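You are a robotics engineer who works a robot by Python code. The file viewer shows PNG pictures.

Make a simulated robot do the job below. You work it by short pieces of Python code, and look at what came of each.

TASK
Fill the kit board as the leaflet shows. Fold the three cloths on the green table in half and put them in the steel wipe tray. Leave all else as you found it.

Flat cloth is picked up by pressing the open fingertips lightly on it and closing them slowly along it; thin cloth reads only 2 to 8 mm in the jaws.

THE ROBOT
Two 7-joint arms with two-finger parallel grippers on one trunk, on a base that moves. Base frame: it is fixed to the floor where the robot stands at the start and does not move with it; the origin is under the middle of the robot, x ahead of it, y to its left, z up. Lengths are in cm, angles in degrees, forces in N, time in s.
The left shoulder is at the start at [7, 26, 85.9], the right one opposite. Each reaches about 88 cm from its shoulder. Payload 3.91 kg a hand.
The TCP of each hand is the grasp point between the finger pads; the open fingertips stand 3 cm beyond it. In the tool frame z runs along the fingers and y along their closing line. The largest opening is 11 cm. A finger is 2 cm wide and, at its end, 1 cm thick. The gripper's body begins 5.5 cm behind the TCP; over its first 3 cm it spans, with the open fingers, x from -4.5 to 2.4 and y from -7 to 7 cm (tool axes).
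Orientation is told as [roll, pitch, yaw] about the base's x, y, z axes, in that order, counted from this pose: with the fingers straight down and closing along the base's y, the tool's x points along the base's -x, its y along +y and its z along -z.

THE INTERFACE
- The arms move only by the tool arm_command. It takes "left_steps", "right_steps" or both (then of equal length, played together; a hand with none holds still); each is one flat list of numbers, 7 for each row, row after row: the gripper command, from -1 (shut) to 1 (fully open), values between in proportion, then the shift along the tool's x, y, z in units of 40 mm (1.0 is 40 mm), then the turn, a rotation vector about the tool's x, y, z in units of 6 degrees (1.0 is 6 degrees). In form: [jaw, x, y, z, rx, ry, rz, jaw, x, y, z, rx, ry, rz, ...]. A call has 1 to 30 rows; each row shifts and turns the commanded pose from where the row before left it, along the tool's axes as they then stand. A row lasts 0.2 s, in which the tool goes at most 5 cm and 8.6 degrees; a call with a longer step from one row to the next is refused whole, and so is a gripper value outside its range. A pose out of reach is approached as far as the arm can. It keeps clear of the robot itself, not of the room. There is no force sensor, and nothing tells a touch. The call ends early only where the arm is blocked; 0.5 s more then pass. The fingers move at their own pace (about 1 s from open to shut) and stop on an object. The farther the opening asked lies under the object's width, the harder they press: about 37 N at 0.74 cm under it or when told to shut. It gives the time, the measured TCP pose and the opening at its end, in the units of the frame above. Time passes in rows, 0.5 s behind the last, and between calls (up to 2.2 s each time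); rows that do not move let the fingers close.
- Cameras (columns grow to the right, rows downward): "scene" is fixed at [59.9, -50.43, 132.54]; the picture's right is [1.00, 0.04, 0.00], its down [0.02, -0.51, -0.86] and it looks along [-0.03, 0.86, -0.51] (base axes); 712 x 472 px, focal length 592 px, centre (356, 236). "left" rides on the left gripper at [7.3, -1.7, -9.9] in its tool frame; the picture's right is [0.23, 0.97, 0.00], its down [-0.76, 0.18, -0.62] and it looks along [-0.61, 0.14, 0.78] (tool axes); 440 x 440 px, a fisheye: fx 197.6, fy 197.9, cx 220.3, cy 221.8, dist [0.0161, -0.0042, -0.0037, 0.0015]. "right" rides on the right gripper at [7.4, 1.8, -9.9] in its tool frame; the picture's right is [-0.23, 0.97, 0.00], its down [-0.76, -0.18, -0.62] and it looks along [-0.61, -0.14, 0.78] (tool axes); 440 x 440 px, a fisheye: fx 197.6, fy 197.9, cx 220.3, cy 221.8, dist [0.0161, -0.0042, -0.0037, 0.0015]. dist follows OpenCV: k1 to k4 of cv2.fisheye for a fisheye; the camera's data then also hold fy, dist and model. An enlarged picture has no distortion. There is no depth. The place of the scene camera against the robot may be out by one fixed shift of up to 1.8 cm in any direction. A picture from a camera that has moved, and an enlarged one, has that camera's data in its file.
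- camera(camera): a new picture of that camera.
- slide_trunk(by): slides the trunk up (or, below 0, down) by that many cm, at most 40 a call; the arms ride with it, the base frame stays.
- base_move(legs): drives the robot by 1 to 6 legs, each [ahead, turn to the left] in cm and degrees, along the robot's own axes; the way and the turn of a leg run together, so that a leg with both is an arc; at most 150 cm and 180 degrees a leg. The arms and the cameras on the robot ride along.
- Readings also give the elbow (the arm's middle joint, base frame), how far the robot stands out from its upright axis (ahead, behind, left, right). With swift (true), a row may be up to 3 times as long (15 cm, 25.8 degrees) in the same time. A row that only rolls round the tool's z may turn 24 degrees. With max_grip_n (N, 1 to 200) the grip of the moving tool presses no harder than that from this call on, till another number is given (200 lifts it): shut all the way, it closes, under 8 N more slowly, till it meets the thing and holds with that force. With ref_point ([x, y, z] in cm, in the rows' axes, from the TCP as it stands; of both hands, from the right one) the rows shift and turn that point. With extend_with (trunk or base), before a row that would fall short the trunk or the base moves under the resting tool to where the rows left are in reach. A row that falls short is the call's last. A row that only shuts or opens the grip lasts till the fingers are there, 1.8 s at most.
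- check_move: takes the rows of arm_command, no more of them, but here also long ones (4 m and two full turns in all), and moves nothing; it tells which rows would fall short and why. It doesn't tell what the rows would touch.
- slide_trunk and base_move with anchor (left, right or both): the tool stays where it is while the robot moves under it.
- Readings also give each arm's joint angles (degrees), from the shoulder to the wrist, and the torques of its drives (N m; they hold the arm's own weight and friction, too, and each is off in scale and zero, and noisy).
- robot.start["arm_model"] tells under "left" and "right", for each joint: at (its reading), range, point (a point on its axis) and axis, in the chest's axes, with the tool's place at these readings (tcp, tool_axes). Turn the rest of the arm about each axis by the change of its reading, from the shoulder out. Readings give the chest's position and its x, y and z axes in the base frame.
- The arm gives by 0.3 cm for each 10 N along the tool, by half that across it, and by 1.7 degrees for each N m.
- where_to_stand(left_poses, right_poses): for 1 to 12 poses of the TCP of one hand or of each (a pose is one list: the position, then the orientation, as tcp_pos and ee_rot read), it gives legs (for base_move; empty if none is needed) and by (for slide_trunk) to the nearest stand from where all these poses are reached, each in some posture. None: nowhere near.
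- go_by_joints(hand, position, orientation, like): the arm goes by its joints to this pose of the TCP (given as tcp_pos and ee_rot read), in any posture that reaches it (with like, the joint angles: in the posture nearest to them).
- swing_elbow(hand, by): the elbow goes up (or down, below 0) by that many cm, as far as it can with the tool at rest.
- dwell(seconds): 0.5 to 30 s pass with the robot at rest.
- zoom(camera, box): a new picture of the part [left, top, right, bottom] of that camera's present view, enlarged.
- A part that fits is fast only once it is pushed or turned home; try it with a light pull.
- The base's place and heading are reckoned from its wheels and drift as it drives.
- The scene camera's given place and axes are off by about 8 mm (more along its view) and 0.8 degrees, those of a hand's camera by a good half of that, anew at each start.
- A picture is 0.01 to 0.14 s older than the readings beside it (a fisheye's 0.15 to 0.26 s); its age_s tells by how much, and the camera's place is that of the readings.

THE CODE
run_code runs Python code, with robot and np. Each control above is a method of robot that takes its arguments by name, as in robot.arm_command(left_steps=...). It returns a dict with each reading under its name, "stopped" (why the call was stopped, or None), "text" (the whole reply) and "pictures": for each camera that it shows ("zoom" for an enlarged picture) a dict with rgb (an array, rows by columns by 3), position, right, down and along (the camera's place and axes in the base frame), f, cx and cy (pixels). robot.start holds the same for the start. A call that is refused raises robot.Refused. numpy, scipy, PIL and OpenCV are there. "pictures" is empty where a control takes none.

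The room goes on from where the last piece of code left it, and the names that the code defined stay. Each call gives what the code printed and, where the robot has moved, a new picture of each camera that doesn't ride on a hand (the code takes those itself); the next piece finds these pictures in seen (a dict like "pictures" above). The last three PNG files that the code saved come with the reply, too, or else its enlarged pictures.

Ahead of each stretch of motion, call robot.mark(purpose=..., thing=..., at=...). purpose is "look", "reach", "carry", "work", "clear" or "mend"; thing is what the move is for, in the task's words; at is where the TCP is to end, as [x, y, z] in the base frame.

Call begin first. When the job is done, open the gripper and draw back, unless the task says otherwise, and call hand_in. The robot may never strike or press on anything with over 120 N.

Request:
begin()

```text
The code runs in /workdir/runs/start0.
time_s: 0.0
left_tcp_pos: [48.05, 41.2, 99.74]
left_ee_rot: [0.0, 0.0, 0.0]
left_width: 11.0
left_joint angles: [154.2, 2.0, 132.2, 72.9, 83.1, 72.3, -142.4]
left_joint torques: [11.77, -3.56, -2.6, -7.99, 0.3, -0.13, 0.44]
left_elbow: [25.3, 29.6, 119.0]
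right_tcp_pos: [31.36, -4.29, 108.23]
right_ee_rot: [0.0, 0.0, 0.0]
right_width: 11.0
right_joint angles: [155.3, 6.8, -116.3, 80.8, 82.4, 115.2, -37.6]
right_joint torques: [12.86, 4.43, 5.91, -5.46, -0.17, -0.27, -0.13]
right_elbow: [24.1, -27.7, 119.8]
trunk travel left (down, up): [-36.9, 57.1]
robot x, y, heading: [-0.07, 0.0, -0.0]
stands out: [53.0, 28.0, 52.0, 35.0]
chest position: [0.01, 0.01, 85.93]
chest axes: [[1.0, 0.0, -0.0001], [0.0, 1.0, -0.0001], [0.0001, 0.0001, 1.0]]
at 0 s; pictures: scene
```

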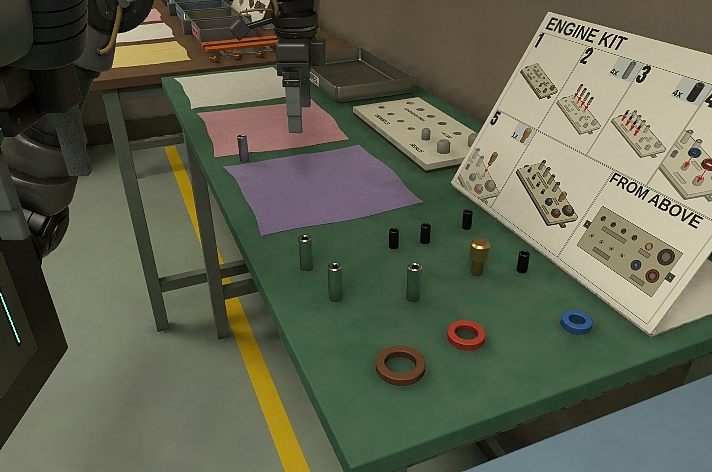

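```python
import json, cv2
from PIL import Image
print(robot.start.keys())
print(robot.start['arm_model'])
p=robot.start['pictures']['scene']
print({k:v for k,v in p.items() if k!='rgb'})
def sv(p,n): Image.fromarray(p['rgb']).save(n)
z1=robot.zoom(camera='scene',box=[440,0,712,340]); print(z1['text']); print(z1['pictures'].keys())
sv(z1['pictures']['zoom'],'z1.png')
for c in ['left','right']:
    r=robot.camera(camera=c); sv(r['pictures'][c],c+'.png'); print({k:v for k,v in r['pictures'][c].items() if k!='rgb'})
```

```text
dict_keys(['stopped', 'text', 'time_s', 'left_tcp_pos', 'left_ee_rot', 'left_width', 'left_joint angles', 'left_joint torques', 'left_elbow', 'right_tcp_pos', 'right_ee_rot', 'right_width', 'right_joint angles', 'right_joint torques', 'right_elbow', 'trunk travel left (down, up)', 'robot x, y, heading', 'stands out', 'chest position', 'chest axes', 'pictures', 'arm_model'])
{'left': {'at': [154.2, 1.99, 132.22, 72.88, 83.13, 72.35, -142.43], 'range': [[-66.0, 170.0], [-23.0, 147.0], [-147.0, 147.0], [2.0, 144.0], [-84.0, 84.0], [-115.0, 115.0], [-172.0, 172.0]], 'point': [[6.99, 18.77, 0.01], [6.99, 26.01, 0.01], [11.92, 26.4, 10.23], [25.28, 29.61, 33.08], [42.17, 45.69, 35.19], [48.03, 41.19, 32.84], [48.03, 41.19, 27.34]], 'axis': [[0.0, -1.0, -0.0001], [-0.9004, 0.0, 0.4351], [-0.4349, -0.0346, -0.8998], [-0.6769, 0.6715, 0.3013], [-0.2407, 0.1848, -0.9528], [0.6096, 0.7927, -0.0002], [0.0004, 0.0, 1.0]], 'slides': [False, False, False, False, False, False, False], 'tcp': [48.02, 41.19, 13.84], 'tool_axes': [[-1.0, -0.0002, 0.0004], [-0.0002, 1.0, 0.0], [-0.0004, 0.0, -1.0]]}, 'right': {'at': [155.34, 6.77, -116.32, 80.76, 82.35, 115.2, -37.55], 'range': [[-66.0, 170.0], [-23.0, 147.0], [-147.0, 147.0], [2.0, 144.0], [-84.0, 84.0], [-115.0, 115.0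], [-172.0, 172.0]], 'point': [[6.99, -18.79, 0.01], [6.99, -26.02, 0.01], [11.69, -27.36, 10.25], [24.05, -27.73, 33.88], [36.88, -8.59, 38.02], [31.31, -4.32, 41.31], [31.32, -4.31, 35.81]], 'axis': [[0.0, -1.0, -0.0001], [0.9088, 0.0, -0.4172], [0.4143, -0.118, 0.9025], [-0.7928, 0.4403, 0.4215], [0.3371, -0.2594, 0.905], [-0.6088, -0.7933, -0.0007], [0.0007, 0.0003, -1.0]], 'slides': [False, False, False, False, False, False, False], 'tcp': [31.33, -4.31, 22.31], 'tool_axes': [[-1.0, -0.0008, -0.0007], [-0.0008, 1.0, 0.0003], [0.0007, 0.0003, -1.0]]}}
{'position': array([ 59.9 , -50.43, 132.54]), 'right': array([0.9993, 0.0364, 0.    ]), 'down': array([ 0.0185, -0.5081, -0.8611]), 'along': array([-0.0313,  0.8606, -0.5084]), 'f': 591.8, 'cx': 356.0, 'cy': 236.0, 'age_s': 0.048}
1.39 times; it has an f, cx and cy of its own
dict_keys(['zoom'])
{'position': array([ 40.74,  39.54, 109.66]), 'right': array([-0.2275,  0.9738, -0.0015]), 'down': array([0.7606, 0.1786, 0.6242]), 'along': array([ 0.608 ,  0.1409, -0.7813]), 'f': 197.6, 'cx': 220.3, 'cy': 221.8, 'fy': 197.9, 'dist': array([ 0.0161, -0.0042, -0.0037,  0.0015]), 'model': 'fisheye', 'age_s': 0.222}
{'position': array([ 23.92,  -2.53, 118.01]), 'right': array([2.267e-01, 9.740e-01, 4.000e-04]), 'down': array([ 0.7605, -0.1773,  0.6247]), 'along': array([ 0.6085, -0.1413, -0.7808]), 'f': 197.6, 'cx': 220.3, 'cy': 221.8, 'fy': 197.9, 'dist': array([ 0.0161, -0.0042, -0.0037,  0.0015]), 'model': 'fisheye', 'age_s': 0.195}
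at 0 s; pictures: z1.png, left.png, right.png
```

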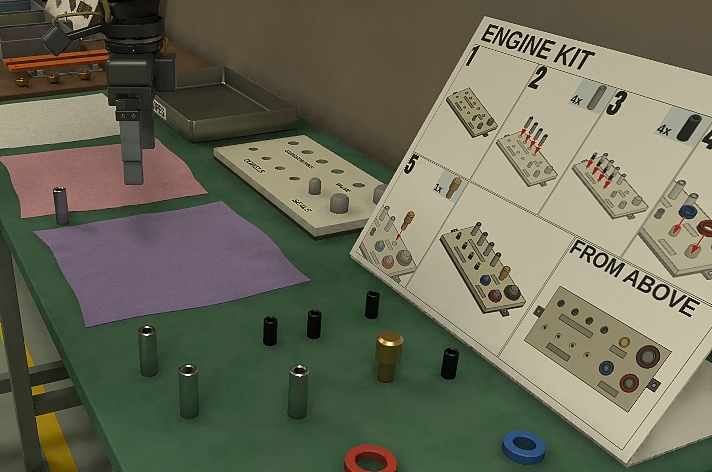

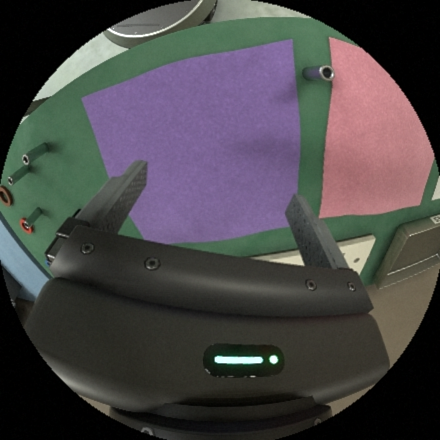

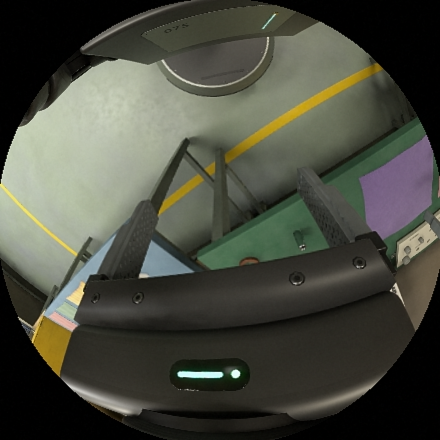

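```python
def Z(cam,box,n):
    r=robot.zoom(camera=cam,box=box); p=r['pictures']['zoom']; sv(p,n); return p
za=Z('scene',[510,20,712,154],'z1.png')
zb=Z('scene',[560,170,712,310],'z2.png')
zc=Z('scene',[450,110,610,240],'z3.png')
```

```text
at 0 s; pictures: z1.png, z2.png, z3.png
```

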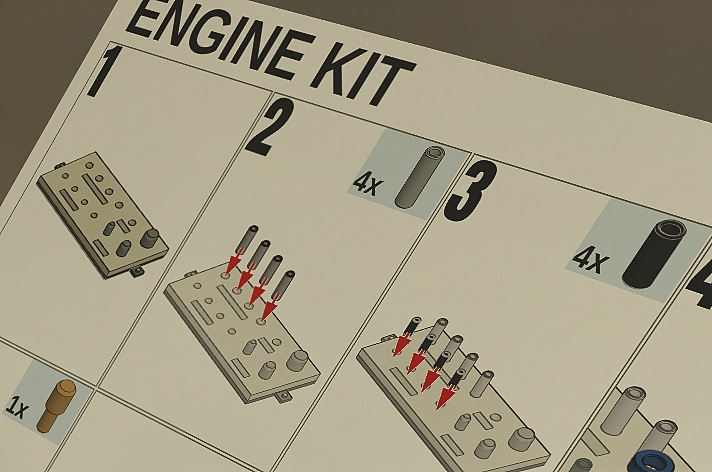

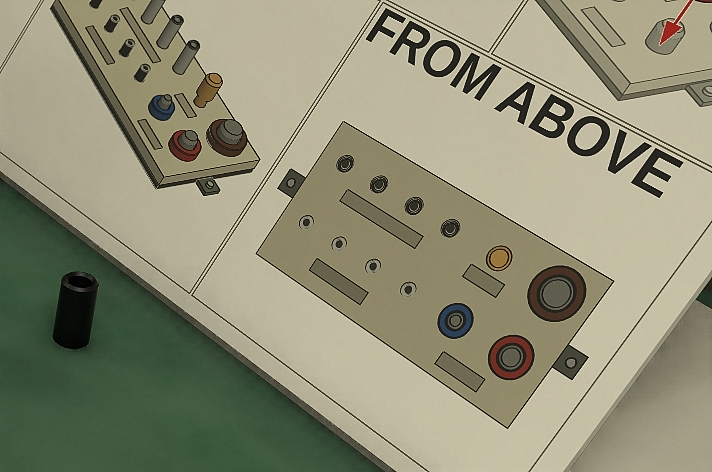

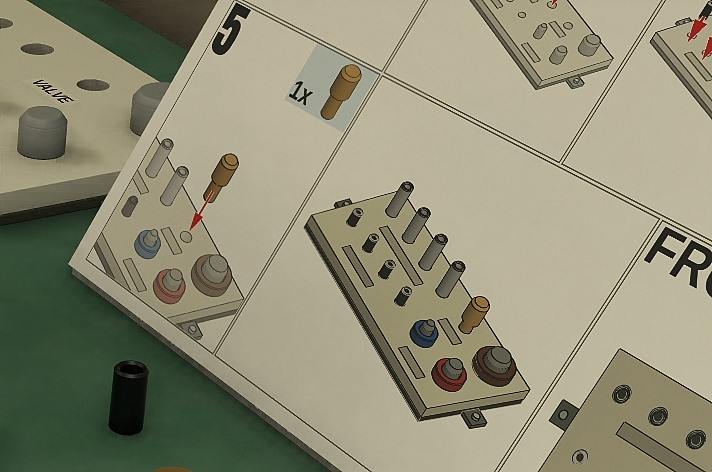

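```python
zd=Z('scene',[345,85,495,185],'z1.png')
ze=Z('scene',[600,90,712,210],'z2.png')
zf=Z('scene',[150,20,430,180],'z3.png')
```

```text
at 0 s; pictures: z1.png, z2.png, z3.png
```

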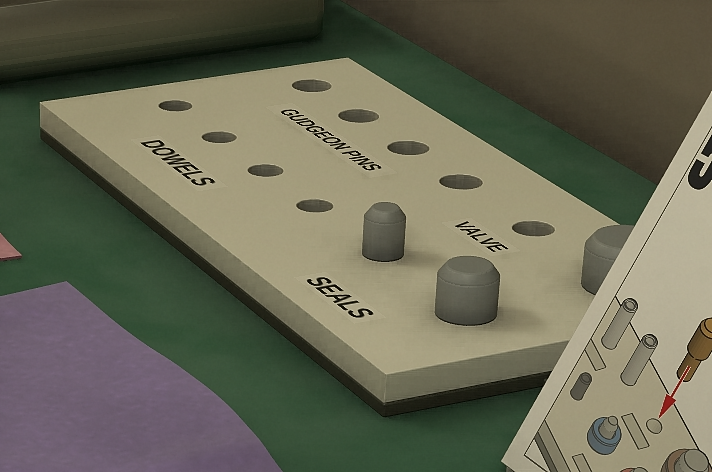

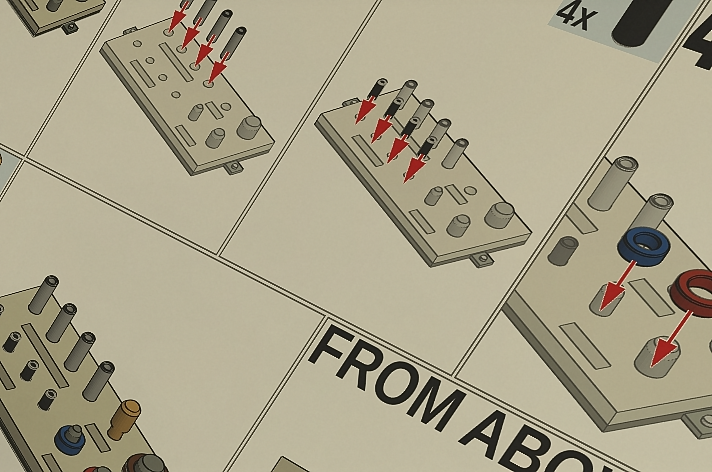

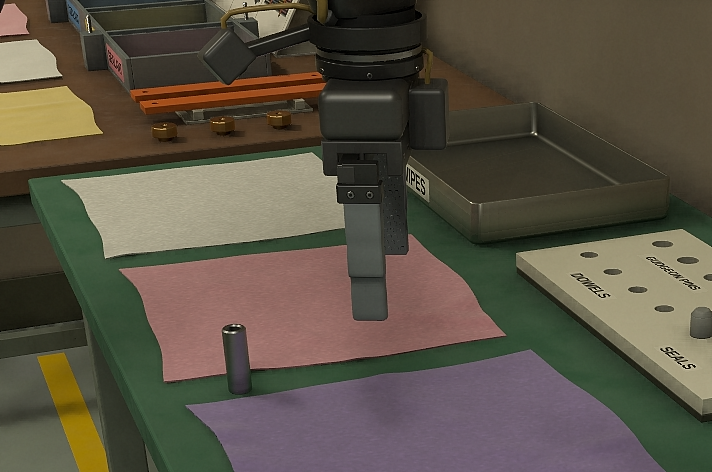

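```python
from scipy.spatial.transform import Rotation as Rot
from scipy.optimize import least_squares
np.set_printoptions(precision=3,suppress=True,linewidth=160)
def ray(p,u,v):
    if p.get('model')=='fisheye':
        K=np.array([[p['f'],0,p['cx']],[0,p['fy'],p['cy']],[0,0,1.]])
        xd=(u-p['cx'])/p['f']; yd=(v-p['cy'])/p['fy']; td=np.hypot(xd,yd); k=p['dist']; th=td
        for _ in range(20): th=td/(1+k[0]*th**2+k[1]*th**4+k[2]*th**6+k[3]*th**8)
        s=np.sin(th)/max(td,1e-9); c=np.array([xd*s,yd*s,np.cos(th)])
    else:
        c=np.array([(u-p['cx'])/p['f'],(v-p['cy'])/p.get('fy',p['f']),1.])
    d=c[0]*np.array(p['right'])+c[1]*np.array(p['down'])+c[2]*np.array(p['along'])
    return np.array(p['position'],float),d/np.linalg.norm(d)
def proj(p,X):
    d=np.array(X,float)-p['position']; c=np.array([d@p['right'],d@p['down'],d@p['along']])
    if p.get('model')=='fisheye':
        r=np.hypot(c[0],c[1]); th=np.arctan2(r,c[2]); k=p['dist']; td=th*(1+k[0]*th**2+k[1]*th**4+k[2]*th**6+k[3]*th**8)
        return np.array([p['cx']+p['f']*td*c[0]/r,p['cy']+p['fy']*td*c[1]/r])
    return np.array([p['cx']+p['f']*c[0]/c[2],p['cy']+p.get('fy',p['f'])*c[1]/c[2]])
def onz(p,u,v,z):
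    o,d=ray(p,u,v); return o+d*(z-o[2])/d[2]
def tri(rs):
    A=np.zeros((3,3));b=np.zeros(3)
    for o,d in rs:
        M=np.eye(3)-np.outer(d,d);A+=M;b+=M@o
    X=np.linalg.solve(A,b)
    return X,[float(np.linalg.norm((np.eye(3)-np.outer(d,d))@(X-o))) for o,d in rs]
S0=robot.start['pictures']['scene']
L0=robot.camera(camera='left')['pictures']['left']; R0=robot.camera(camera='right')['pictures']['right']
la=Z('left',[250,20,400,170],'z1.png'); print({k:v for k,v in la.items() if k!='rgb'}, la['rgb'].shape)
lb=Z('left',[0,70,160,240],'z2.png')
lc=Z('left',[280,170,440,320],'z3.png')
```

```text
{'position': array([ 40.74,  39.54, 109.66]), 'right': array([-0.228,  0.974, -0.002]), 'down': array([0.761, 0.179, 0.624]), 'along': array([ 0.608,  0.141, -0.781]), 'f': 221.1, 'cx': -34.4, 'cy': 474.1, 'age_s': 0.222} (440, 440, 3)
at 0 s; pictures: z1.png, z2.png, z3.png
```

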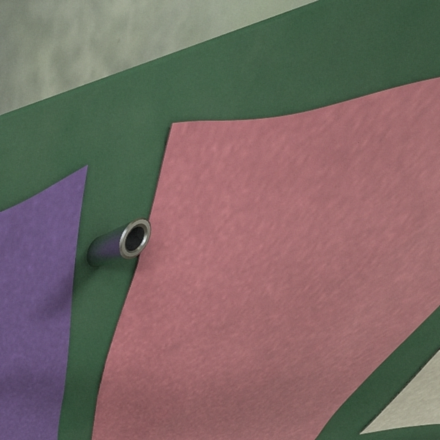

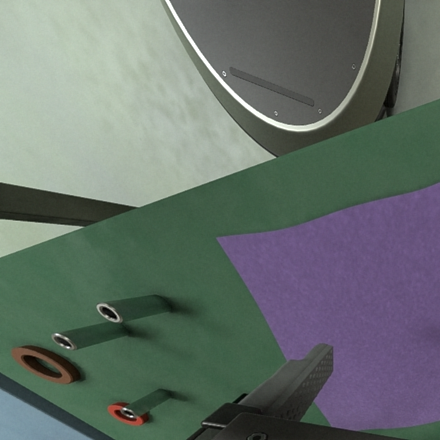

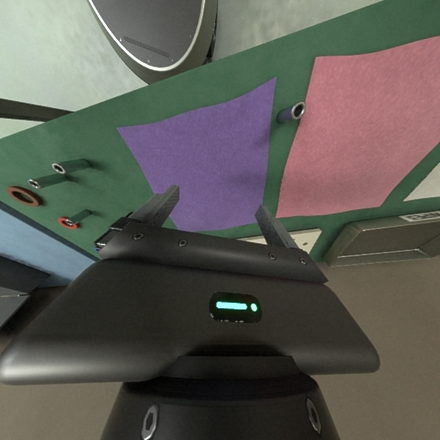

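```python
s1=Z('scene',[180,90,360,210],'z1.png')
s2=Z('scene',[240,190,560,400],'z2.png')
pairs={'pinkA':((zf,163,381),(la,172,123)),
'purpA':((zf,187,405),(la,87,165)),
'pin4top':((zf,234,327),(la,135,237)),
'purpB':((S0,261,235),(lb,217,237)),
'pin1top':((S0,305,237),(lb,110,312)),
'pin2top':((S0,335,266),(lb,64,341)),
'pin3top':((S0,414,266),(lb,128,412)),
'pinkC':((zf,505,336),(L0,319,218)),
'pinkB':((zf,120,270),(lc,440,36)),
}
for k,(a,b) in pairs.items():
    print(k,*tri([ray(*a),ray(*b)]))
```

```text
pinkA [31.217 47.949 90.258] [0.5859686297804276, 0.585968629780407]
purpA [33.478 44.568 90.042] [0.3644112196869598, 0.36441121968696194]
pin4top [36.705 46.49  95.116] [0.20530675808294263, 0.2053067580829528]
purpB [43.198 23.837 88.533] [0.05726320118676632, 0.05726320118676709]
pin1top [50.277 16.502 92.553] [0.45758002198605163, 0.4575800219860591]
pin2top [54.537 10.051 92.213] [0.6188654219705556, 0.618865421970553]
pin3top [63.952  9.677 92.239] [1.0165139163059447, 1.016513916305923]
pinkC [53.744 57.232 89.686] [1.1400064956254785, 1.14000649562547]
pinkB [28.668 54.702 95.317] [2.2940918429082013, 2.2940918429081987]
at 0 s; pictures: z1.png, z2.png
```

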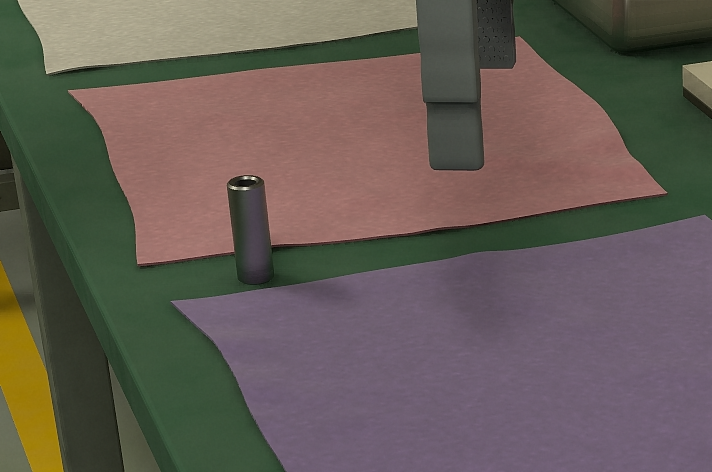

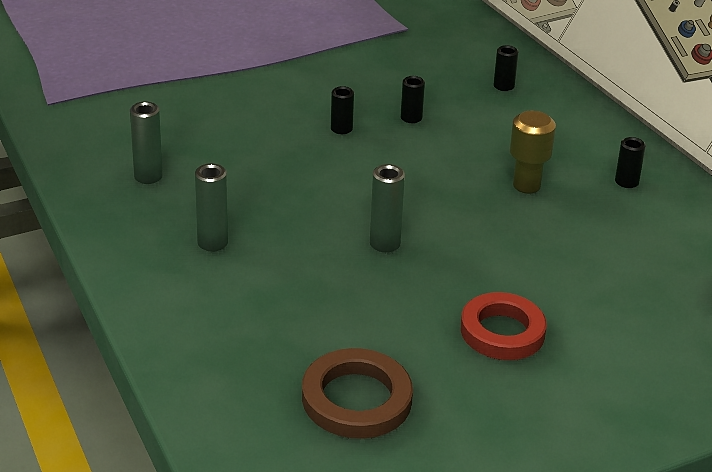

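```python
def ortho(p,z,x0,x1,y0,y1,s=8,grid=10):
    # image: right = -y, up = +x
    xs=np.arange(x1,x0,-1/s); ys=np.arange(y1,y0,-1/s)
    X,Y=np.meshgrid(xs,ys,indexing='ij'); D=np.stack([X,Y,np.full_like(X,z)],-1)-p['position']
    c=np.stack([D@p['right'],D@p['down'],D@p['along']],-1)
    if p.get('model')=='fisheye':
        r=np.hypot(c[...,0],c[...,1]); th=np.arctan2(r,c[...,2]); k=p['dist']; td=th*(1+k[0]*th**2+k[1]*th**4+k[2]*th**6+k[3]*th**8)
        u=p['cx']+p['f']*td*c[...,0]/r; v=p['cy']+p['fy']*td*c[...,1]/r
    else:
        u=p['cx']+p['f']*c[...,0]/c[...,2]; v=p['cy']+p['f']*c[...,1]/c[...,2]
    im=cv2.remap(p['rgb'],u.astype('f4'),v.astype('f4'),cv2.INTER_CUBIC)
    if grid:
        for x in np.arange(np.ceil(x0/grid)*grid,x1,grid):
            r=int((x1-x)*s); cv2.line(im,(0,r),(im.shape[1],r),(255,255,0),1); cv2.putText(im,'x%g'%x,(2,r-2),0,0.4,(255,255,255))
        for y in np.arange(np.ceil(y0/grid)*grid,y1,grid):
            c=int((y1-y)*s); cv2.line(im,(c,0),(c,im.shape[0]),(255,255,0),1); cv2.putText(im,'y%g'%y,(c+2,12),0,0.4,(255,255,255))
    return im
Image.fromarray(ortho(S0,89.5,0,120,-30,130,s=7)).save('z1.png')
Image.fromarray(ortho(L0,89.5,0,120,-30,130,s=7)).save('z2.png')
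Image.fromarray(ortho(R0,89.5,0,120,-60,100,s=7)).save('z3.png')
```

```text
at 0 s; pictures: z1.png, z2.png, z3.png
```

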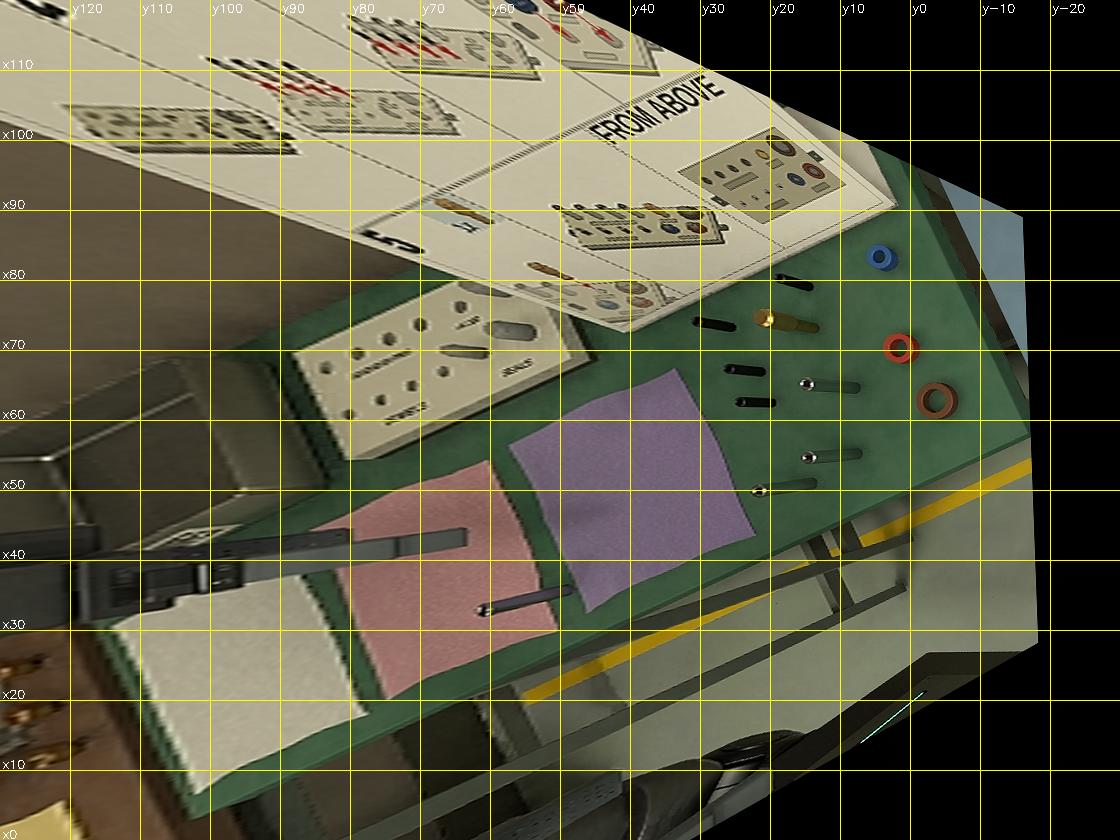

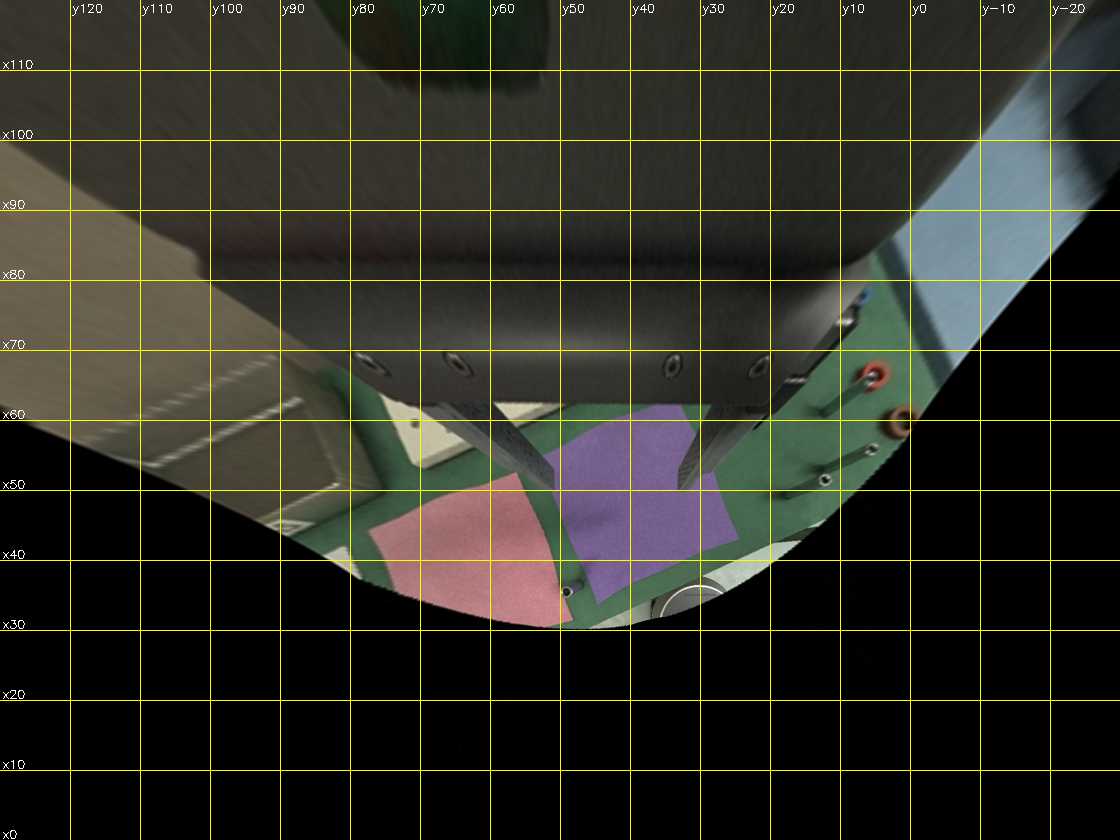

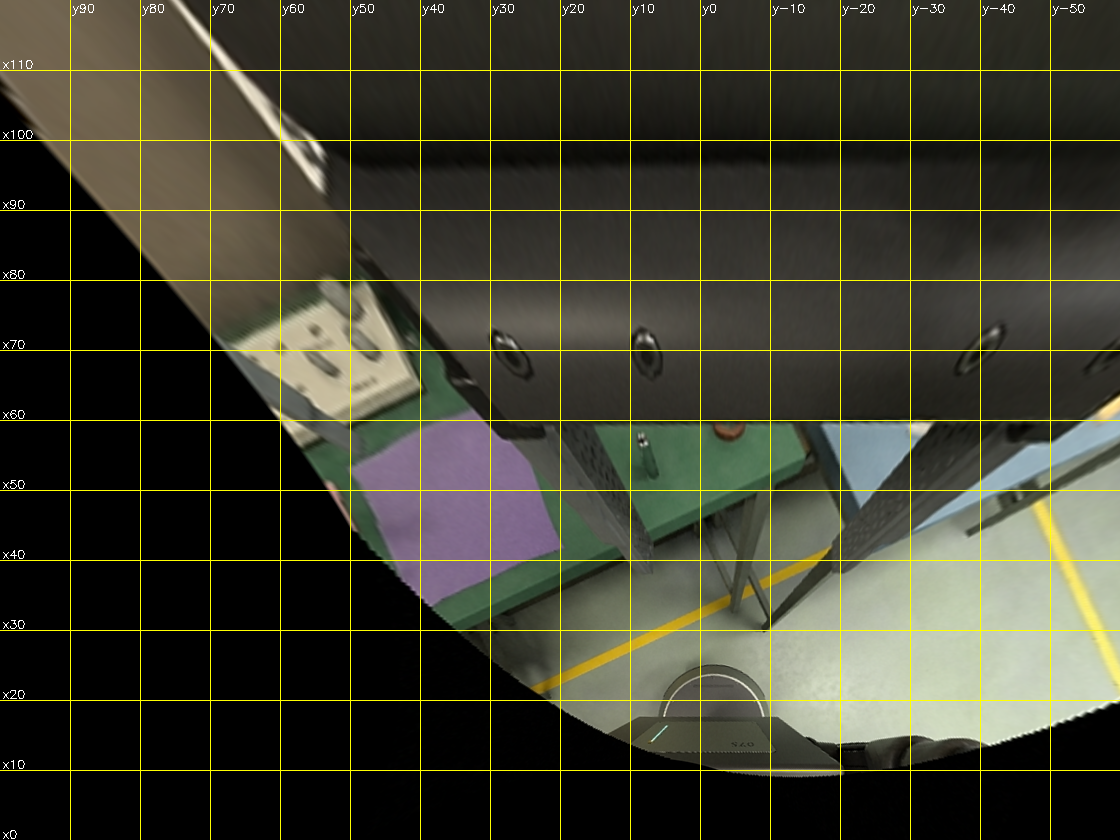

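```python
ra=Z('right',[345,135,432,235],'z1.png')
rb=Z('right',[230,205,330,280],'z2.png')
ld=Z('left',[290,185,385,280],'z3.png')
```

```text
at 0 s; pictures: z1.png, z2.png, z3.png
```

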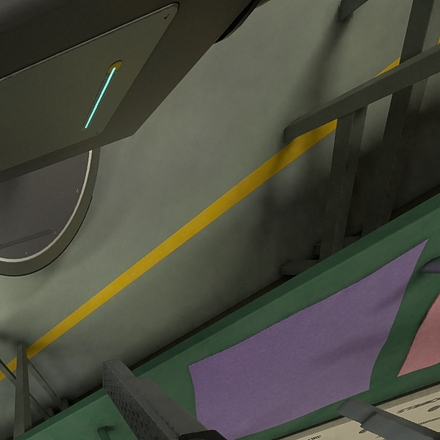

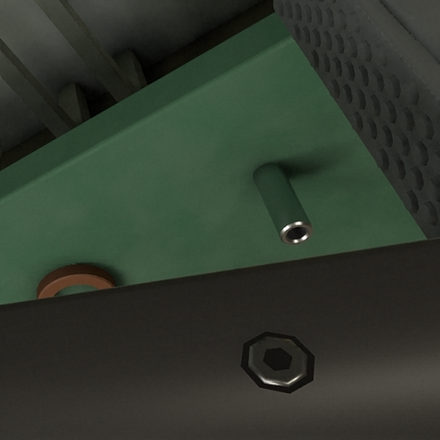

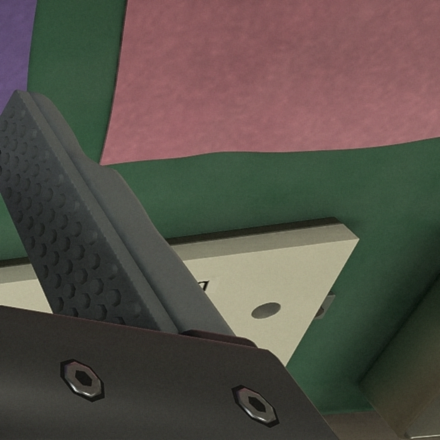

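```python
def corr(p,c,frame=None):
    # c: 3 shift (cm), 3 rotvec (deg) in the camera's own axes
    q=dict(p); A=np.stack([p['right'],p['down'],p['along']],1).astype(float)
    U,_,Vt=np.linalg.svd(A); A=U@Vt
    B=A@Rot.from_rotvec(np.radians(c[3:6])).as_matrix()
    q['position']=np.array(p['position'])+A@np.array(c[:3]); q['right'],q['down'],q['along']=B.T
    return q
obs={'purpA':[('s',s1,171,301),('l',la,87,165),('r',ra,427,240)],
'purpB':[('s',s2,48,103),('l',lb,217,237),('r',ra,189,365)],
'purpD':[('s',s1,706,215),('r',ra,369,389)],
'pinkA':[('s',s1,137,265),('l',la,172,123)],
'pinkC':[('s',s1,666,193),('l',ld,101,165),('r',ra,398,376)],
'pin4':[('s',s1,246,182),('l',la,135,237)],
'pin1':[('s',s2,145,107),('l',lb,110,312)],
'pin2':[('s',s2,211,172),('l',lb,64,341),('r',rb,295,233)],
'pin3':[('s',s2,389,172),('l',lb,128,412)],
'bFL':[('s',zd,40,101),('l',ld,358,239)],
'd1':[('s',zd,175,105),('l',ld,266,310)]}
names=list(obs)
X0=np.array([tri([ray(*o[1:]) for o in obs[n]])[0] for n in names])
def res(x):
    C={'s':x[:6],'l':x[6:12],'r':x[12:18]}; zt=x[18]; zp=x[19]; X=x[20:].reshape(-1,3); r=[]
    for n,P in zip(names,X):
        for c,p,u,v in obs[n]:
            r+=list((proj(corr(p,C[c]),P)-[u,v])/1.5)
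        if n[:4] in('purp','pink'): r.append((P[2]-zt)/0.1)
        if n[:3]=='pin' and n[3]!='k': r.append((P[2]-zp)/0.03)
    r+=list((proj(corr(s1,C['s']),[48.05,35.2,96.74])-[456,168])/3)
    r+=list(C['s'][:3]/1.2)+list(C['s'][3:]/0.6)
    for c in 'lr': r+=list(C[c][:3]/0.3)+list(C[c][3:]/0.35)
    return np.array(r)
o=least_squares(res,np.r_[np.zeros(18),88,93,X0.ravel()])
print(o.x[:18].reshape(3,6),o.x[18:20],o.cost); print(o.fun)
for n,P in zip(names,o.x[20:].reshape(-1,3)): print(n,P)
CS=o.x[:6]
```

```text
[[ 0.442  2.031  0.661 -0.641  0.043  0.184]
 [ 0.023  0.357  0.358 -0.17   0.027 -0.33 ]
 [-0.144 -0.046  0.038  0.1   -0.094  0.241]] [86.107 90.752] 6.827391668975253
[ 0.163  0.157 -0.099  0.043  0.052 -0.467  0.231 -0.067 -0.182  0.204 -0.197 -0.395  0.439 -0.028 -0.113 -0.094 -0.022  0.487 -0.196  0.218  0.007  0.002
 -0.157 -0.062  0.269 -0.19   0.062 -0.51  -0.029  0.582  0.055 -0.632 -0.157 -0.103  0.523 -0.035 -0.136  0.133  0.079  0.142  0.051  0.266 -0.351 -0.417
  0.243 -0.014 -0.276 -0.163 -0.231  0.387  0.361  0.412  0.147 -0.049  0.077  0.017  0.101 -0.045  0.088  0.023  0.12   0.612  0.305  0.368  1.693  0.551
 -1.068  0.072  0.306  0.075  1.191  1.194 -0.485  0.077 -0.944 -0.481 -0.154  0.126  0.284 -0.268  0.688]
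purpA [33.07  45.601 86.13 ]
purpB [44.043 22.147 86.104]
purpD [57.157 56.61  86.087]
pinkA [30.523 49.686 86.101]
pinkC [55.085 59.385 86.112]
pin4 [36.33  48.631 90.751]
pin1 [51.465 14.161 90.754]
pin2 [55.758  7.653 90.747]
pin3 [65.266  7.825 90.757]
bFL [55.355 73.941 87.815]
d1 [61.582 73.653 87.78 ]
at 0 s; pictures: none, as the robot has not moved
```

```python
ZT=86.1
Image.fromarray(ortho(corr(S0,CS),ZT,0,120,-30,130,s=7)).save('z1.png')
def S(p,u,v,z): return onz(corr(p,CS),u,v,z)
for n,(u,v) in dict(p1=(311,86),p2=(358,116),p3=(408,148),p4=(461,182),v=(533,229),d1=(175,105),d2=(219,137),d3=(265,171),d4=(314,206),blue=(383,251),red=(467,310),cFL=(40,101),cFR=(386,375),cBL=(349,58)).items(): print(n,S(zd,u,v,87.8))
for n,(u,v) in dict(pin1=(148,175),pin2=(213,242),pin3=(385,243),dA=(342,128),dB=(412,117),dC=(504,84),dD=(628,181),valve=(528,185)).items(): print(n,S(s2,u,v,ZT))
print('red',S(s2,504,318,ZT+.9),'brown',S(s2,357,385,ZT+.9),'blue',S(S0,576,319,ZT+.9))
print('leaflet',S(S0,451,184,ZT),S(S0,651,335,ZT))
print('table',S(S0,162,78,ZT),S(S0,350,470,ZT))
for n,(u,v) in dict(wA=(105,258),wB=(62,181),wC=(312,152),pA=(163,381),pB=(120,270),pC=(505,336),pD=(411,235),trFR=(476,243),trBR=(668,216)).items(): print(n,S(zf,u,v,ZT))
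t1=Z('scene',[295,35,425,115],'z2.png')
t2=Z('scene',[350,280,620,400],'z3.png')
```

```text
p1 [67.954 76.467 87.8  ]
p2 [69.904 72.331 87.8  ]
p3 [71.864 68.163 87.8  ]
p4 [73.822 63.986 87.8  ]
v [76.295 58.6   87.8  ]
d1 [61.585 73.614 87.8  ]
d2 [63.537 69.358 87.8  ]
d3 [65.458 65.096 87.8  ]
d4 [67.39  60.967 87.8  ]
blue [69.955 56.011 87.8  ]
red [72.795 50.033 87.8  ]
cFL [55.356 74.001 87.8  ]
cFR [69.258 43.867 87.8  ]
cBL [69.962 80.65  87.8  ]
pin1 [51.455 14.012 86.1  ]
pin2 [55.757  7.546 86.1  ]
pin3 [65.288  7.75  86.1  ]
dA [63.151 19.64  86.1  ]
dB [67.656 21.098 86.1  ]
dC [74.062 25.479 86.1  ]
dD [79.974 14.255 86.1  ]
valve [73.995 13.655 86.1  ]
red [70.862  0.536 87.   ] brown [63.338 -4.512 87.   ] blue [83.713  3.192 87.   ]
leaflet [73.236 39.77  86.1  ] [91.865  1.712 86.1  ]
table [ 4.746 99.893 86.1  ] [ 58.58  -17.216  86.1  ]
wA [18.851 76.45  86.1  ]
wB [ 8.066 99.644 86.1  ]
wC [ 31.88  111.043  86.1  ]
pA [30.434 49.838 86.1  ]
pB [21.002 73.394 86.1  ]
pC [55.032 59.23  86.1  ]
pD [45.296 83.504 86.1  ]
trFR [51.408 81.409 86.1  ]
trBR [69.162 89.774 86.1  ]
at 0 s; pictures: z1.png, z2.png, z3.png
```

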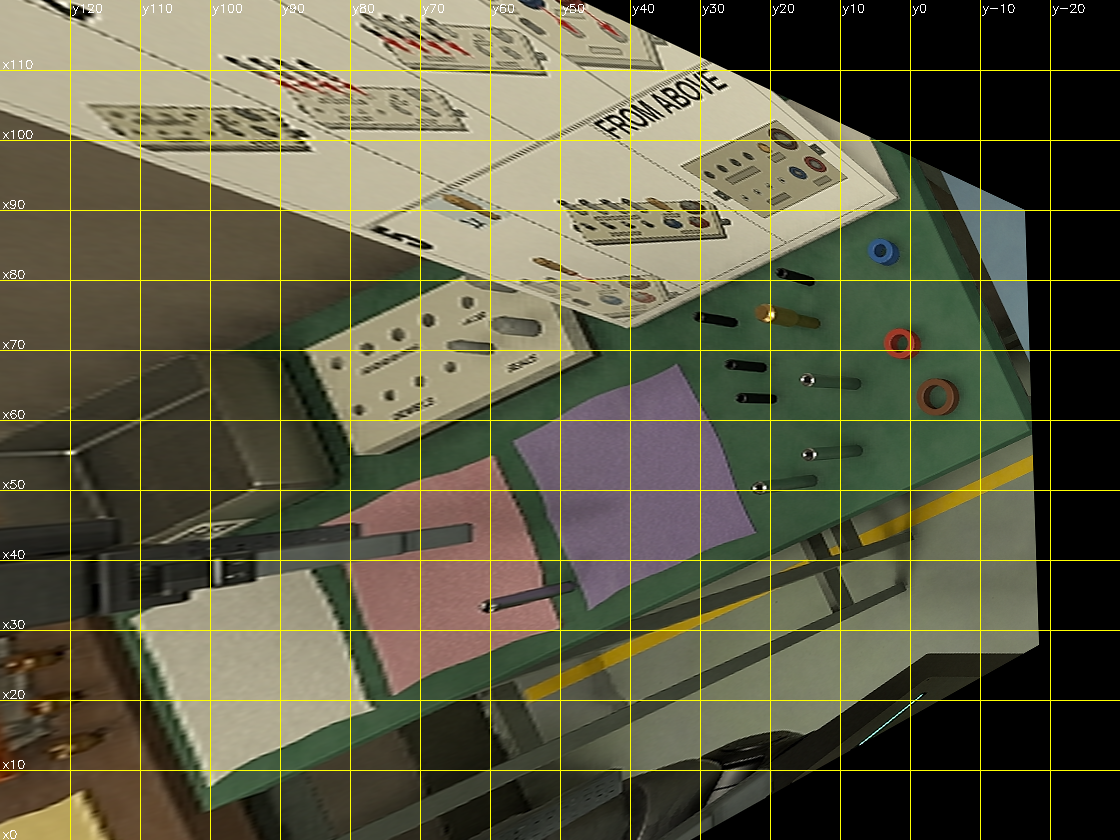

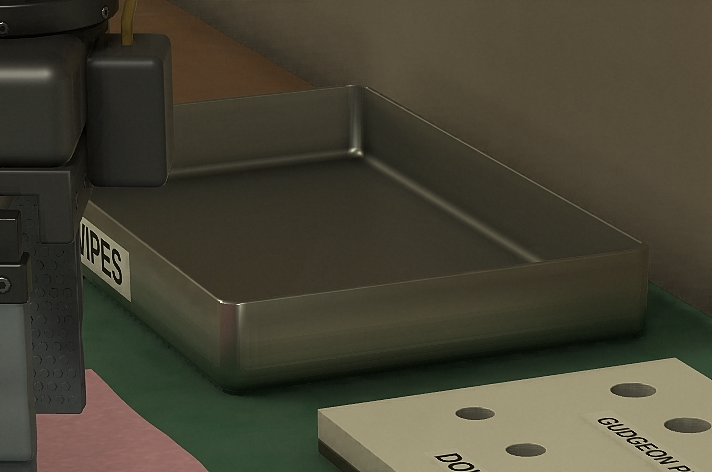

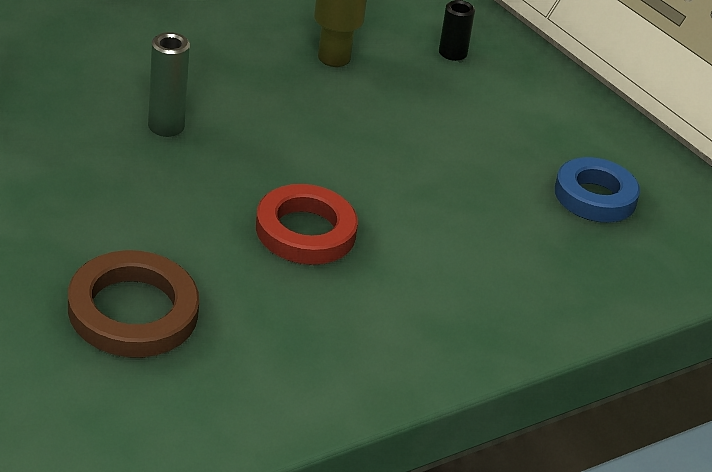

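```python
TH=np.radians(24.7)
def ab(P): return np.array([P[0]*np.cos(TH)+P[1]*np.sin(TH),-P[0]*np.sin(TH)+P[1]*np.cos(TH)]+list(P[2:]))
def xy(P): return np.array([P[0]*np.cos(TH)-P[1]*np.sin(TH),P[0]*np.sin(TH)+P[1]*np.cos(TH)]+list(P[2:]))
b1=Z('scene',[0,100,400,472],'z1.png')
b2=Z('right',[120,20,320,200],'z2.png')
Image.fromarray(cv2.resize(R0['rgb'],None,fx=2.2,fy=2.2,interpolation=cv2.INTER_CUBIC)).save('z3.png')
```

```text
at 0 s; pictures: z1.png, z2.png, z3.png
```

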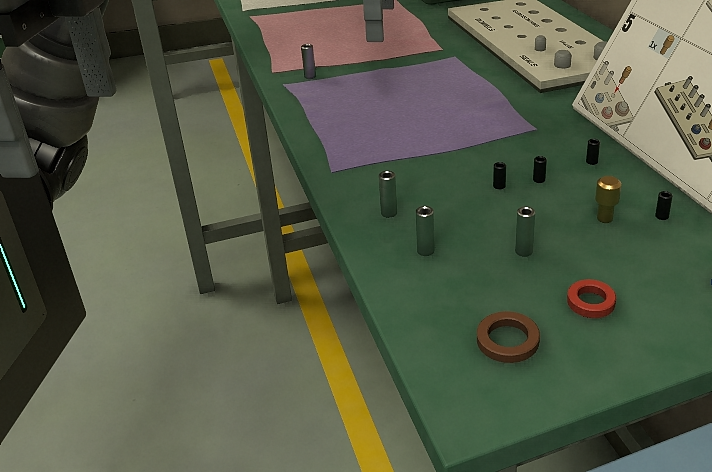

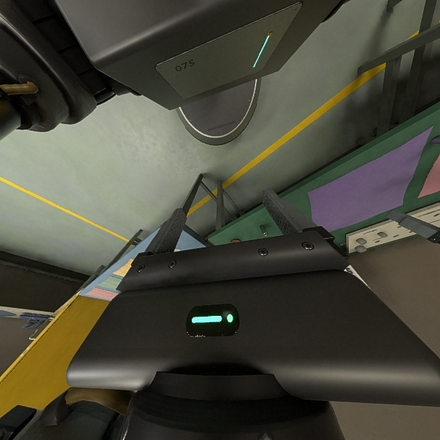

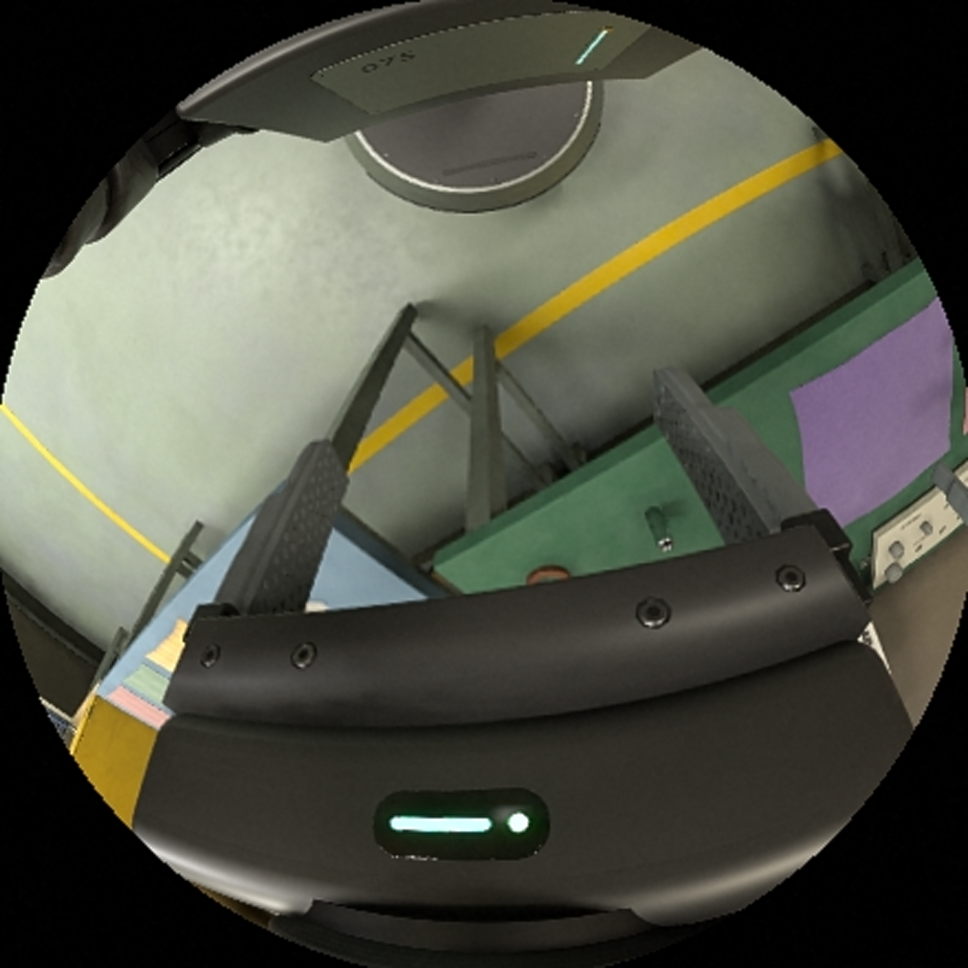

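```python
print('strip low',tri([ray(corr(b1,CS),24,307),ray(R0,579/2.2,63/2.2)]))
print('corner',tri([ray(corr(b1,CS),86,313),ray(R0,648/2.2,78/2.2)]))
print('base rim',[onz(R0,470/2.2,212/2.2,z) for z in (10,20,30)])
print('legs',ab(S(b1,283,302,0)),ab(S(b1,206,292,0)),ab(onz(R0,483/2.2,325/2.2,0)),ab(onz(R0,412/2.2,304/2.2,0)))
AM=robot.start['arm_model']
def fk(h,q,full=False):
    m=AM[h]; T=np.eye(4); pts=[];axs=[]
    for i in range(7):
        a=np.array(m['axis'][i]);a=a/np.linalg.norm(a); p=np.array(m['point'][i])
        pts.append(T[:3,:3]@p+T[:3,3]); axs.append(T[:3,:3]@a)
        R=Rot.from_rotvec(a*np.radians(q[i]-m['at'][i])).as_matrix(); M=np.eye(4);M[:3,:3]=R;M[:3,3]=p-R@p; T=T@M
    P=T[:3,:3]@np.array(m['tcp'])+T[:3,3]; R=T[:3,:3]@np.array(m['tool_axes']).T
    return (P,R,pts,axs) if full else (P,R)
RB=np.diag([-1.,1,-1])
def Rm(rpy): return Rot.from_euler('xyz',rpy,degrees=True).as_matrix()@RB
def rpy(R): return Rot.from_matrix(R@RB.T).as_euler('xyz',degrees=True)
def ik(h,P,R,q0,wc=0.02):
    rg=np.array(AM[h]['range']); mid=rg.mean(1); half=(rg[:,1]-rg[:,0])/2
    def f(q):
        p,r=fk(h,q); return np.r_[p-P,Rot.from_matrix(r@R.T).as_rotvec()*30,wc*((q-mid)/half)**3*3,(q-q0)*0.0005]
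    o=least_squares(f,np.clip(q0,rg[:,0]+.1,rg[:,1]-.1),bounds=(rg[:,0],rg[:,1]))
    return o.x,np.linalg.norm(o.fun[:6])
T={'pin1':(52.6,-8.8),'pin2':(53.8,-16.4),'pin3':(62.6,-20.2),'pin4':(53.3,29),'dA':(65.6,-8.5),'dC':(77.9,-7.8),'dD':(78.6,-20.5),'red':(64.6,-29.1),'brown':(55.7,-30.6),'blue':(77.4,-32.1),'p1':(93.7,41.1),'p4':(93.8,27.3),'d1':(86.7,41.1),'Pbrown':(93.8,15)}
for zc in (105,115,125):
  print('chest z',zc)
  for n,(a,b) in T.items():
    st=(27,34); P=np.array([a-st[0],b-st[1],92-zc]); yaw=np.degrees(np.arctan2(P[1]+26,P[0]-7))
    q,e=ik('right',P,Rm([0,0,yaw*0.5]),np.array(AM['right']['at'])); print(n,round(yaw),q.round(),round(e,2),fk('right',q,True)[2][3].round())
```

```text
strip low (array([13.201,  7.963, 77.442]), [0.1017843772940907, 0.1017843772940957])
corner (array([12.921, 17.672, 67.936]), [0.08971921576284013, 0.08971921576283268])
base rim [array([27.811, -6.871, 10.   ]), array([27.451, -6.469, 20.   ]), array([27.091, -6.067, 30.   ])]
legs [50.754 84.341  0.   ] [32.71  96.302  0.   ] [ 49.395 -35.093   0.   ] [ 32.308 -46.398   0.   ]
chest z 105
pin1 -42 [ 83.  42.   5. 144.  -0. 115. -21.] 23.5 [ 35. -51.  -0.]
pin2 -51 [ 80.  51.   8. 144.  -0. 115. -26.] 27.67 [ 31. -55.  -1.]
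pin3 -45 [  94.   58. -147.   19.   84.  115. -121.] 20.81 [ 29. -57.  -1.]
pin4 47 [ 128.  -18. -129.   76.   84.  115.  -57.] 24.41 [ 36. -12.  20.]
dA -28 [ 106.   46. -147.   44.   84.  115. -101.] 23.55 [ 34. -52.   5.]
dC -20 [  97.   33. -147.   19.   84.  115. -108.] 14.93 [ 40. -45.   1.]
dD -33 [  90.   42. -147.    2.   84.  115. -120.] 9.88 [ 36. -50.  -3.]
red -50 [  88.   60. -147.    4.   84.  115. -128.] 13.99 [ 27. -58.  -3.]
brown -61 [ 170.   93. -102.  144.   32.  115.  -35.] 39.16 [  8. -64.   1.]
blue -43 [  90.   52. -147.    2.   84.  115. -125.] 5.72 [ 32. -55.  -2.]
p1 29 [  94.  -21. -147.    2.   84.  115.  -88.] 7.26 [ 42. -11.   0.]
p4 18 [  93.   -9. -147.    2.   84.  115.  -94.] 4.22 [ 44. -18.  -1.]
d1 32 [  95.  -23. -147.    4.   84.  115.  -86.] 3.65 [ 41. -10.   0.]
Pbrown 7 [  92.    2. -147.    2.   84.  115. -100.] 4.69 [ 45. -26.  -1.]
chest z 115
pin1 -42 [ 170.   94. -102.  144.   33.  115.  -44.] 33.84 [  8. -64.  -0.]
pin2 -51 [ 170.   96. -102.  144.   31.  115.  -41.] 36.42 [  7. -64.  -1.]
pin3 -45 [  79.   52. -147.    9.   84.  115. -122.] 18.92 [ 30. -55.  -7.]
pin4 47 [ 105.  -23. -144.   56.   84.  115.  -69.] 28.07 [ 41. -10.   7.]
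dA -28 [  81.   39. -147.   15.   84.  115. -114.] 22.89 [ 37. -48.  -7.]
dC -20 [  80.   28. -147.    2.   84.  115. -113.] 13.5 [ 40. -42.  -8.]
dD -33 [  81.   40. -147.    2.   84.  115. -119.] 8.32 [ 36. -49.  -7.]
red -50 [  77.   57. -145.    2.   84.  115. -127.] 12.0 [ 28. -57.  -8.]
brown -61 [ 170.   99. -101.  144.   29.  115.  -38.] 44.33 [  7. -64.  -3.]
blue -43 [  82.   50. -147.    2.   84.  115. -124.] 5.27 [ 32. -54.  -6.]
p1 29 [  87.  -20. -147.    2.   84.  115.  -89.] 11.03 [ 42. -12.  -4.]
p4 18 [  86.   -8. -147.    2.   84.  115.  -95.] 7.79 [ 44. -19.  -5.]
d1 32 [  86.  -22. -147.    2.   84.  115.  -88.] 8.01 [ 41. -10.  -5.]
Pbrown 7 [  85.    3. -147.    2.   84.  115. -101.] 6.88 [ 44. -26.  -6.]
chest z 125
pin1 -42 [  53.   43. -145.    2.   84.  102. -124.] 28.78 [ 28. -51. -19.]
pin2 -51 [  53.   53. -146.    2.   84.   96. -128.] 23.86 [ 25. -55. -17.]
pin3 -45 [  62.   49. -147.    2.   84.  103. -126.] 17.11 [ 29. -54. -14.]
pin4 47 [  77.  -23. -147.   26.   84.  115.  -82.] 29.72 [ 40. -10. -10.]
dA -28 [  66.   33. -147.    2.   84.  111. -116.] 20.67 [ 36. -45. -16.]
dC -20 [  73.   27. -147.    2.   84.  115. -112.] 13.01 [ 39. -42. -13.]
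dD -33 [  73.   40. -147.    2.   84.  111. -120.] 9.84 [ 35. -49. -11.]
red -50 [  64.   56. -147.    2.   84.  100. -129.] 11.47 [ 26. -57. -12.]
brown -61 [  53.   64. -147.    2.   84.   90. -134.] 13.77 [ 20. -59. -13.]
blue -43 [  72.   50. -147.    2.   84.  107. -126.] 9.27 [ 30. -54. -10.]
p1 29 [  80.  -18. -147.    2.   84.  115.  -91.] 16.15 [ 42. -13.  -8.]
p4 18 [  79.   -7. -147.    2.   84.  115.  -97.] 12.81 [ 43. -20. -10.]
d1 32 [  79.  -20. -147.    2.   84.  115.  -91.] 13.37 [ 41. -11.  -9.]
Pbrown 7 [  78.    3. -147.    2.   84.  115. -102.] 11.35 [ 44. -26. -10.]
at 0 s; pictures: none, as the robot has not moved
```

```python
def jac(h,q):
    P,R,pts,axs=fk(h,q,True)
    return P,R,np.array([np.r_[np.cross(a,P-p),a*30] for p,a in zip(pts,axs)]).T*np.pi/180
def ikf(h,P,R,q0,it=60,ns=0.05):
    rg=np.array(AM[h]['range']); mid=rg.mean(1); half=(rg[:,1]-rg[:,0])/2; q=np.array(q0,float)
    for k in range(it):
        p,r,J=jac(h,q); e=np.r_[P-p,Rot.from_matrix(R@r.T).as_rotvec()*30]
        Ji=J.T@np.linalg.inv(J@J.T+0.002*np.eye(6)); g=-((q-mid)/half)**5*half*ns*(k<it-10)
        d=Ji@e+(np.eye(7)-Ji@J)@g; m=np.abs(d).max()
        if m>20:d*=20/m
        q=np.clip(q+d,rg[:,0],rg[:,1])
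    p,r=fk(h,q); return q,np.linalg.norm(np.r_[P-p,Rot.from_matrix(R@r.T).as_rotvec()*30])
rng=np.random.default_rng(0)
def iks(h,P,R,n=12):
    rg=np.array(AM[h]['range']); out=[]
    for i in range(n):
        q,e=ikf(h,P,R,rng.uniform(rg[:,0],rg[:,1])*0.8)
        if e<0.1 and all(np.abs(q-o).max()>25 for o in out): out.append(q)
    return out
import time;t0=time.time()
for zc in (100,115,128):
  print('chest z',zc)
  for n in ['pin1','pin4','blue','p1','Pbrown']:
    a,b=T[n]; st=(27,34); P=np.array([a-st[0],b-st[1],92-zc]); yaw=np.degrees(np.arctan2(P[1]+26,P[0]-7))
    for q in iks('right',P,Rm([0,0,yaw*0.5])): print(n,round(yaw),q.round(),fk('right',q,True)[2][3].round())
print(time.time()-t0)
```

```text
chest z 100
blue -43 [-44. 138.   6.  56. -67.  54. 112.] [ 29. -51.  19.]
Pbrown 7 [ 117.   -2. -139.   40.  -81.   54.  121.] [ 42. -23.  15.]
chest z 115
blue -43 [-56. 128.  17.  65. -55.  37. 123.] [ 29. -55.  11.]
Pbrown 7 [  99.    7. -109.   44.  -84.   19.  123.] [ 45. -28.   5.]
Pbrown 7 [  99.  -20.  111.   44.   84.   18. -117.] [ 43. -16.   5.]
chest z 128
pin1 -42 [ 48.  80. -70. 141. -81. -21. 169.] [ 14. -63.  -5.]
pin1 -42 [ 90.   4. 119. 141.  71. -22. 150.] [ 45. -31.  -2.]
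pin1 -42 [-55. 124.  -2. 140. -30. -26. 163.] [ 26. -58.   9.]
pin1 -42 [ 72.  81. -98. 141. -75. -22. 169.] [ 15. -63.  -3.]
blue -43 [  37.   28.   38.   64.  -13. -110.  -12.] [ 29. -45. -24.]
blue -43 [  36.   30.   28.   64.   13. -110.  -31.] [ 28. -46. -24.]
blue -43 [  81.   27.  100.   39.   80.   -0. -136.] [ 39. -46.  -5.]
Pbrown 7 [  53.   -5.  -22.   49.   57. -108.  -41.] [ 39. -22. -20.]
Pbrown 7 [ 82.   3. -93.  26. -81.  -1. 109.] [ 45. -25.  -6.]
Pbrown 7 [  58.   -3.   13.   37.  -73. -104.   65.] [ 41. -25. -17.]
Pbrown 7 [  47.   -4.  -10.   60.   14. -108.   -7.] [ 37. -23. -23.]
Pbrown 7 [  82.  -17.   94.   28.   80.    2. -105.] [ 44. -18.  -5.]
Pbrown 7 [  49.   -6.    7.   57.  -31. -108.   27.] [ 37. -22. -23.]
Pbrown 7 [ 69.   3. -20.  20. -84. -70.  84.] [ 43. -27. -11.]
4.751967191696167
at 0 s; pictures: none, as the robot has not moved
```

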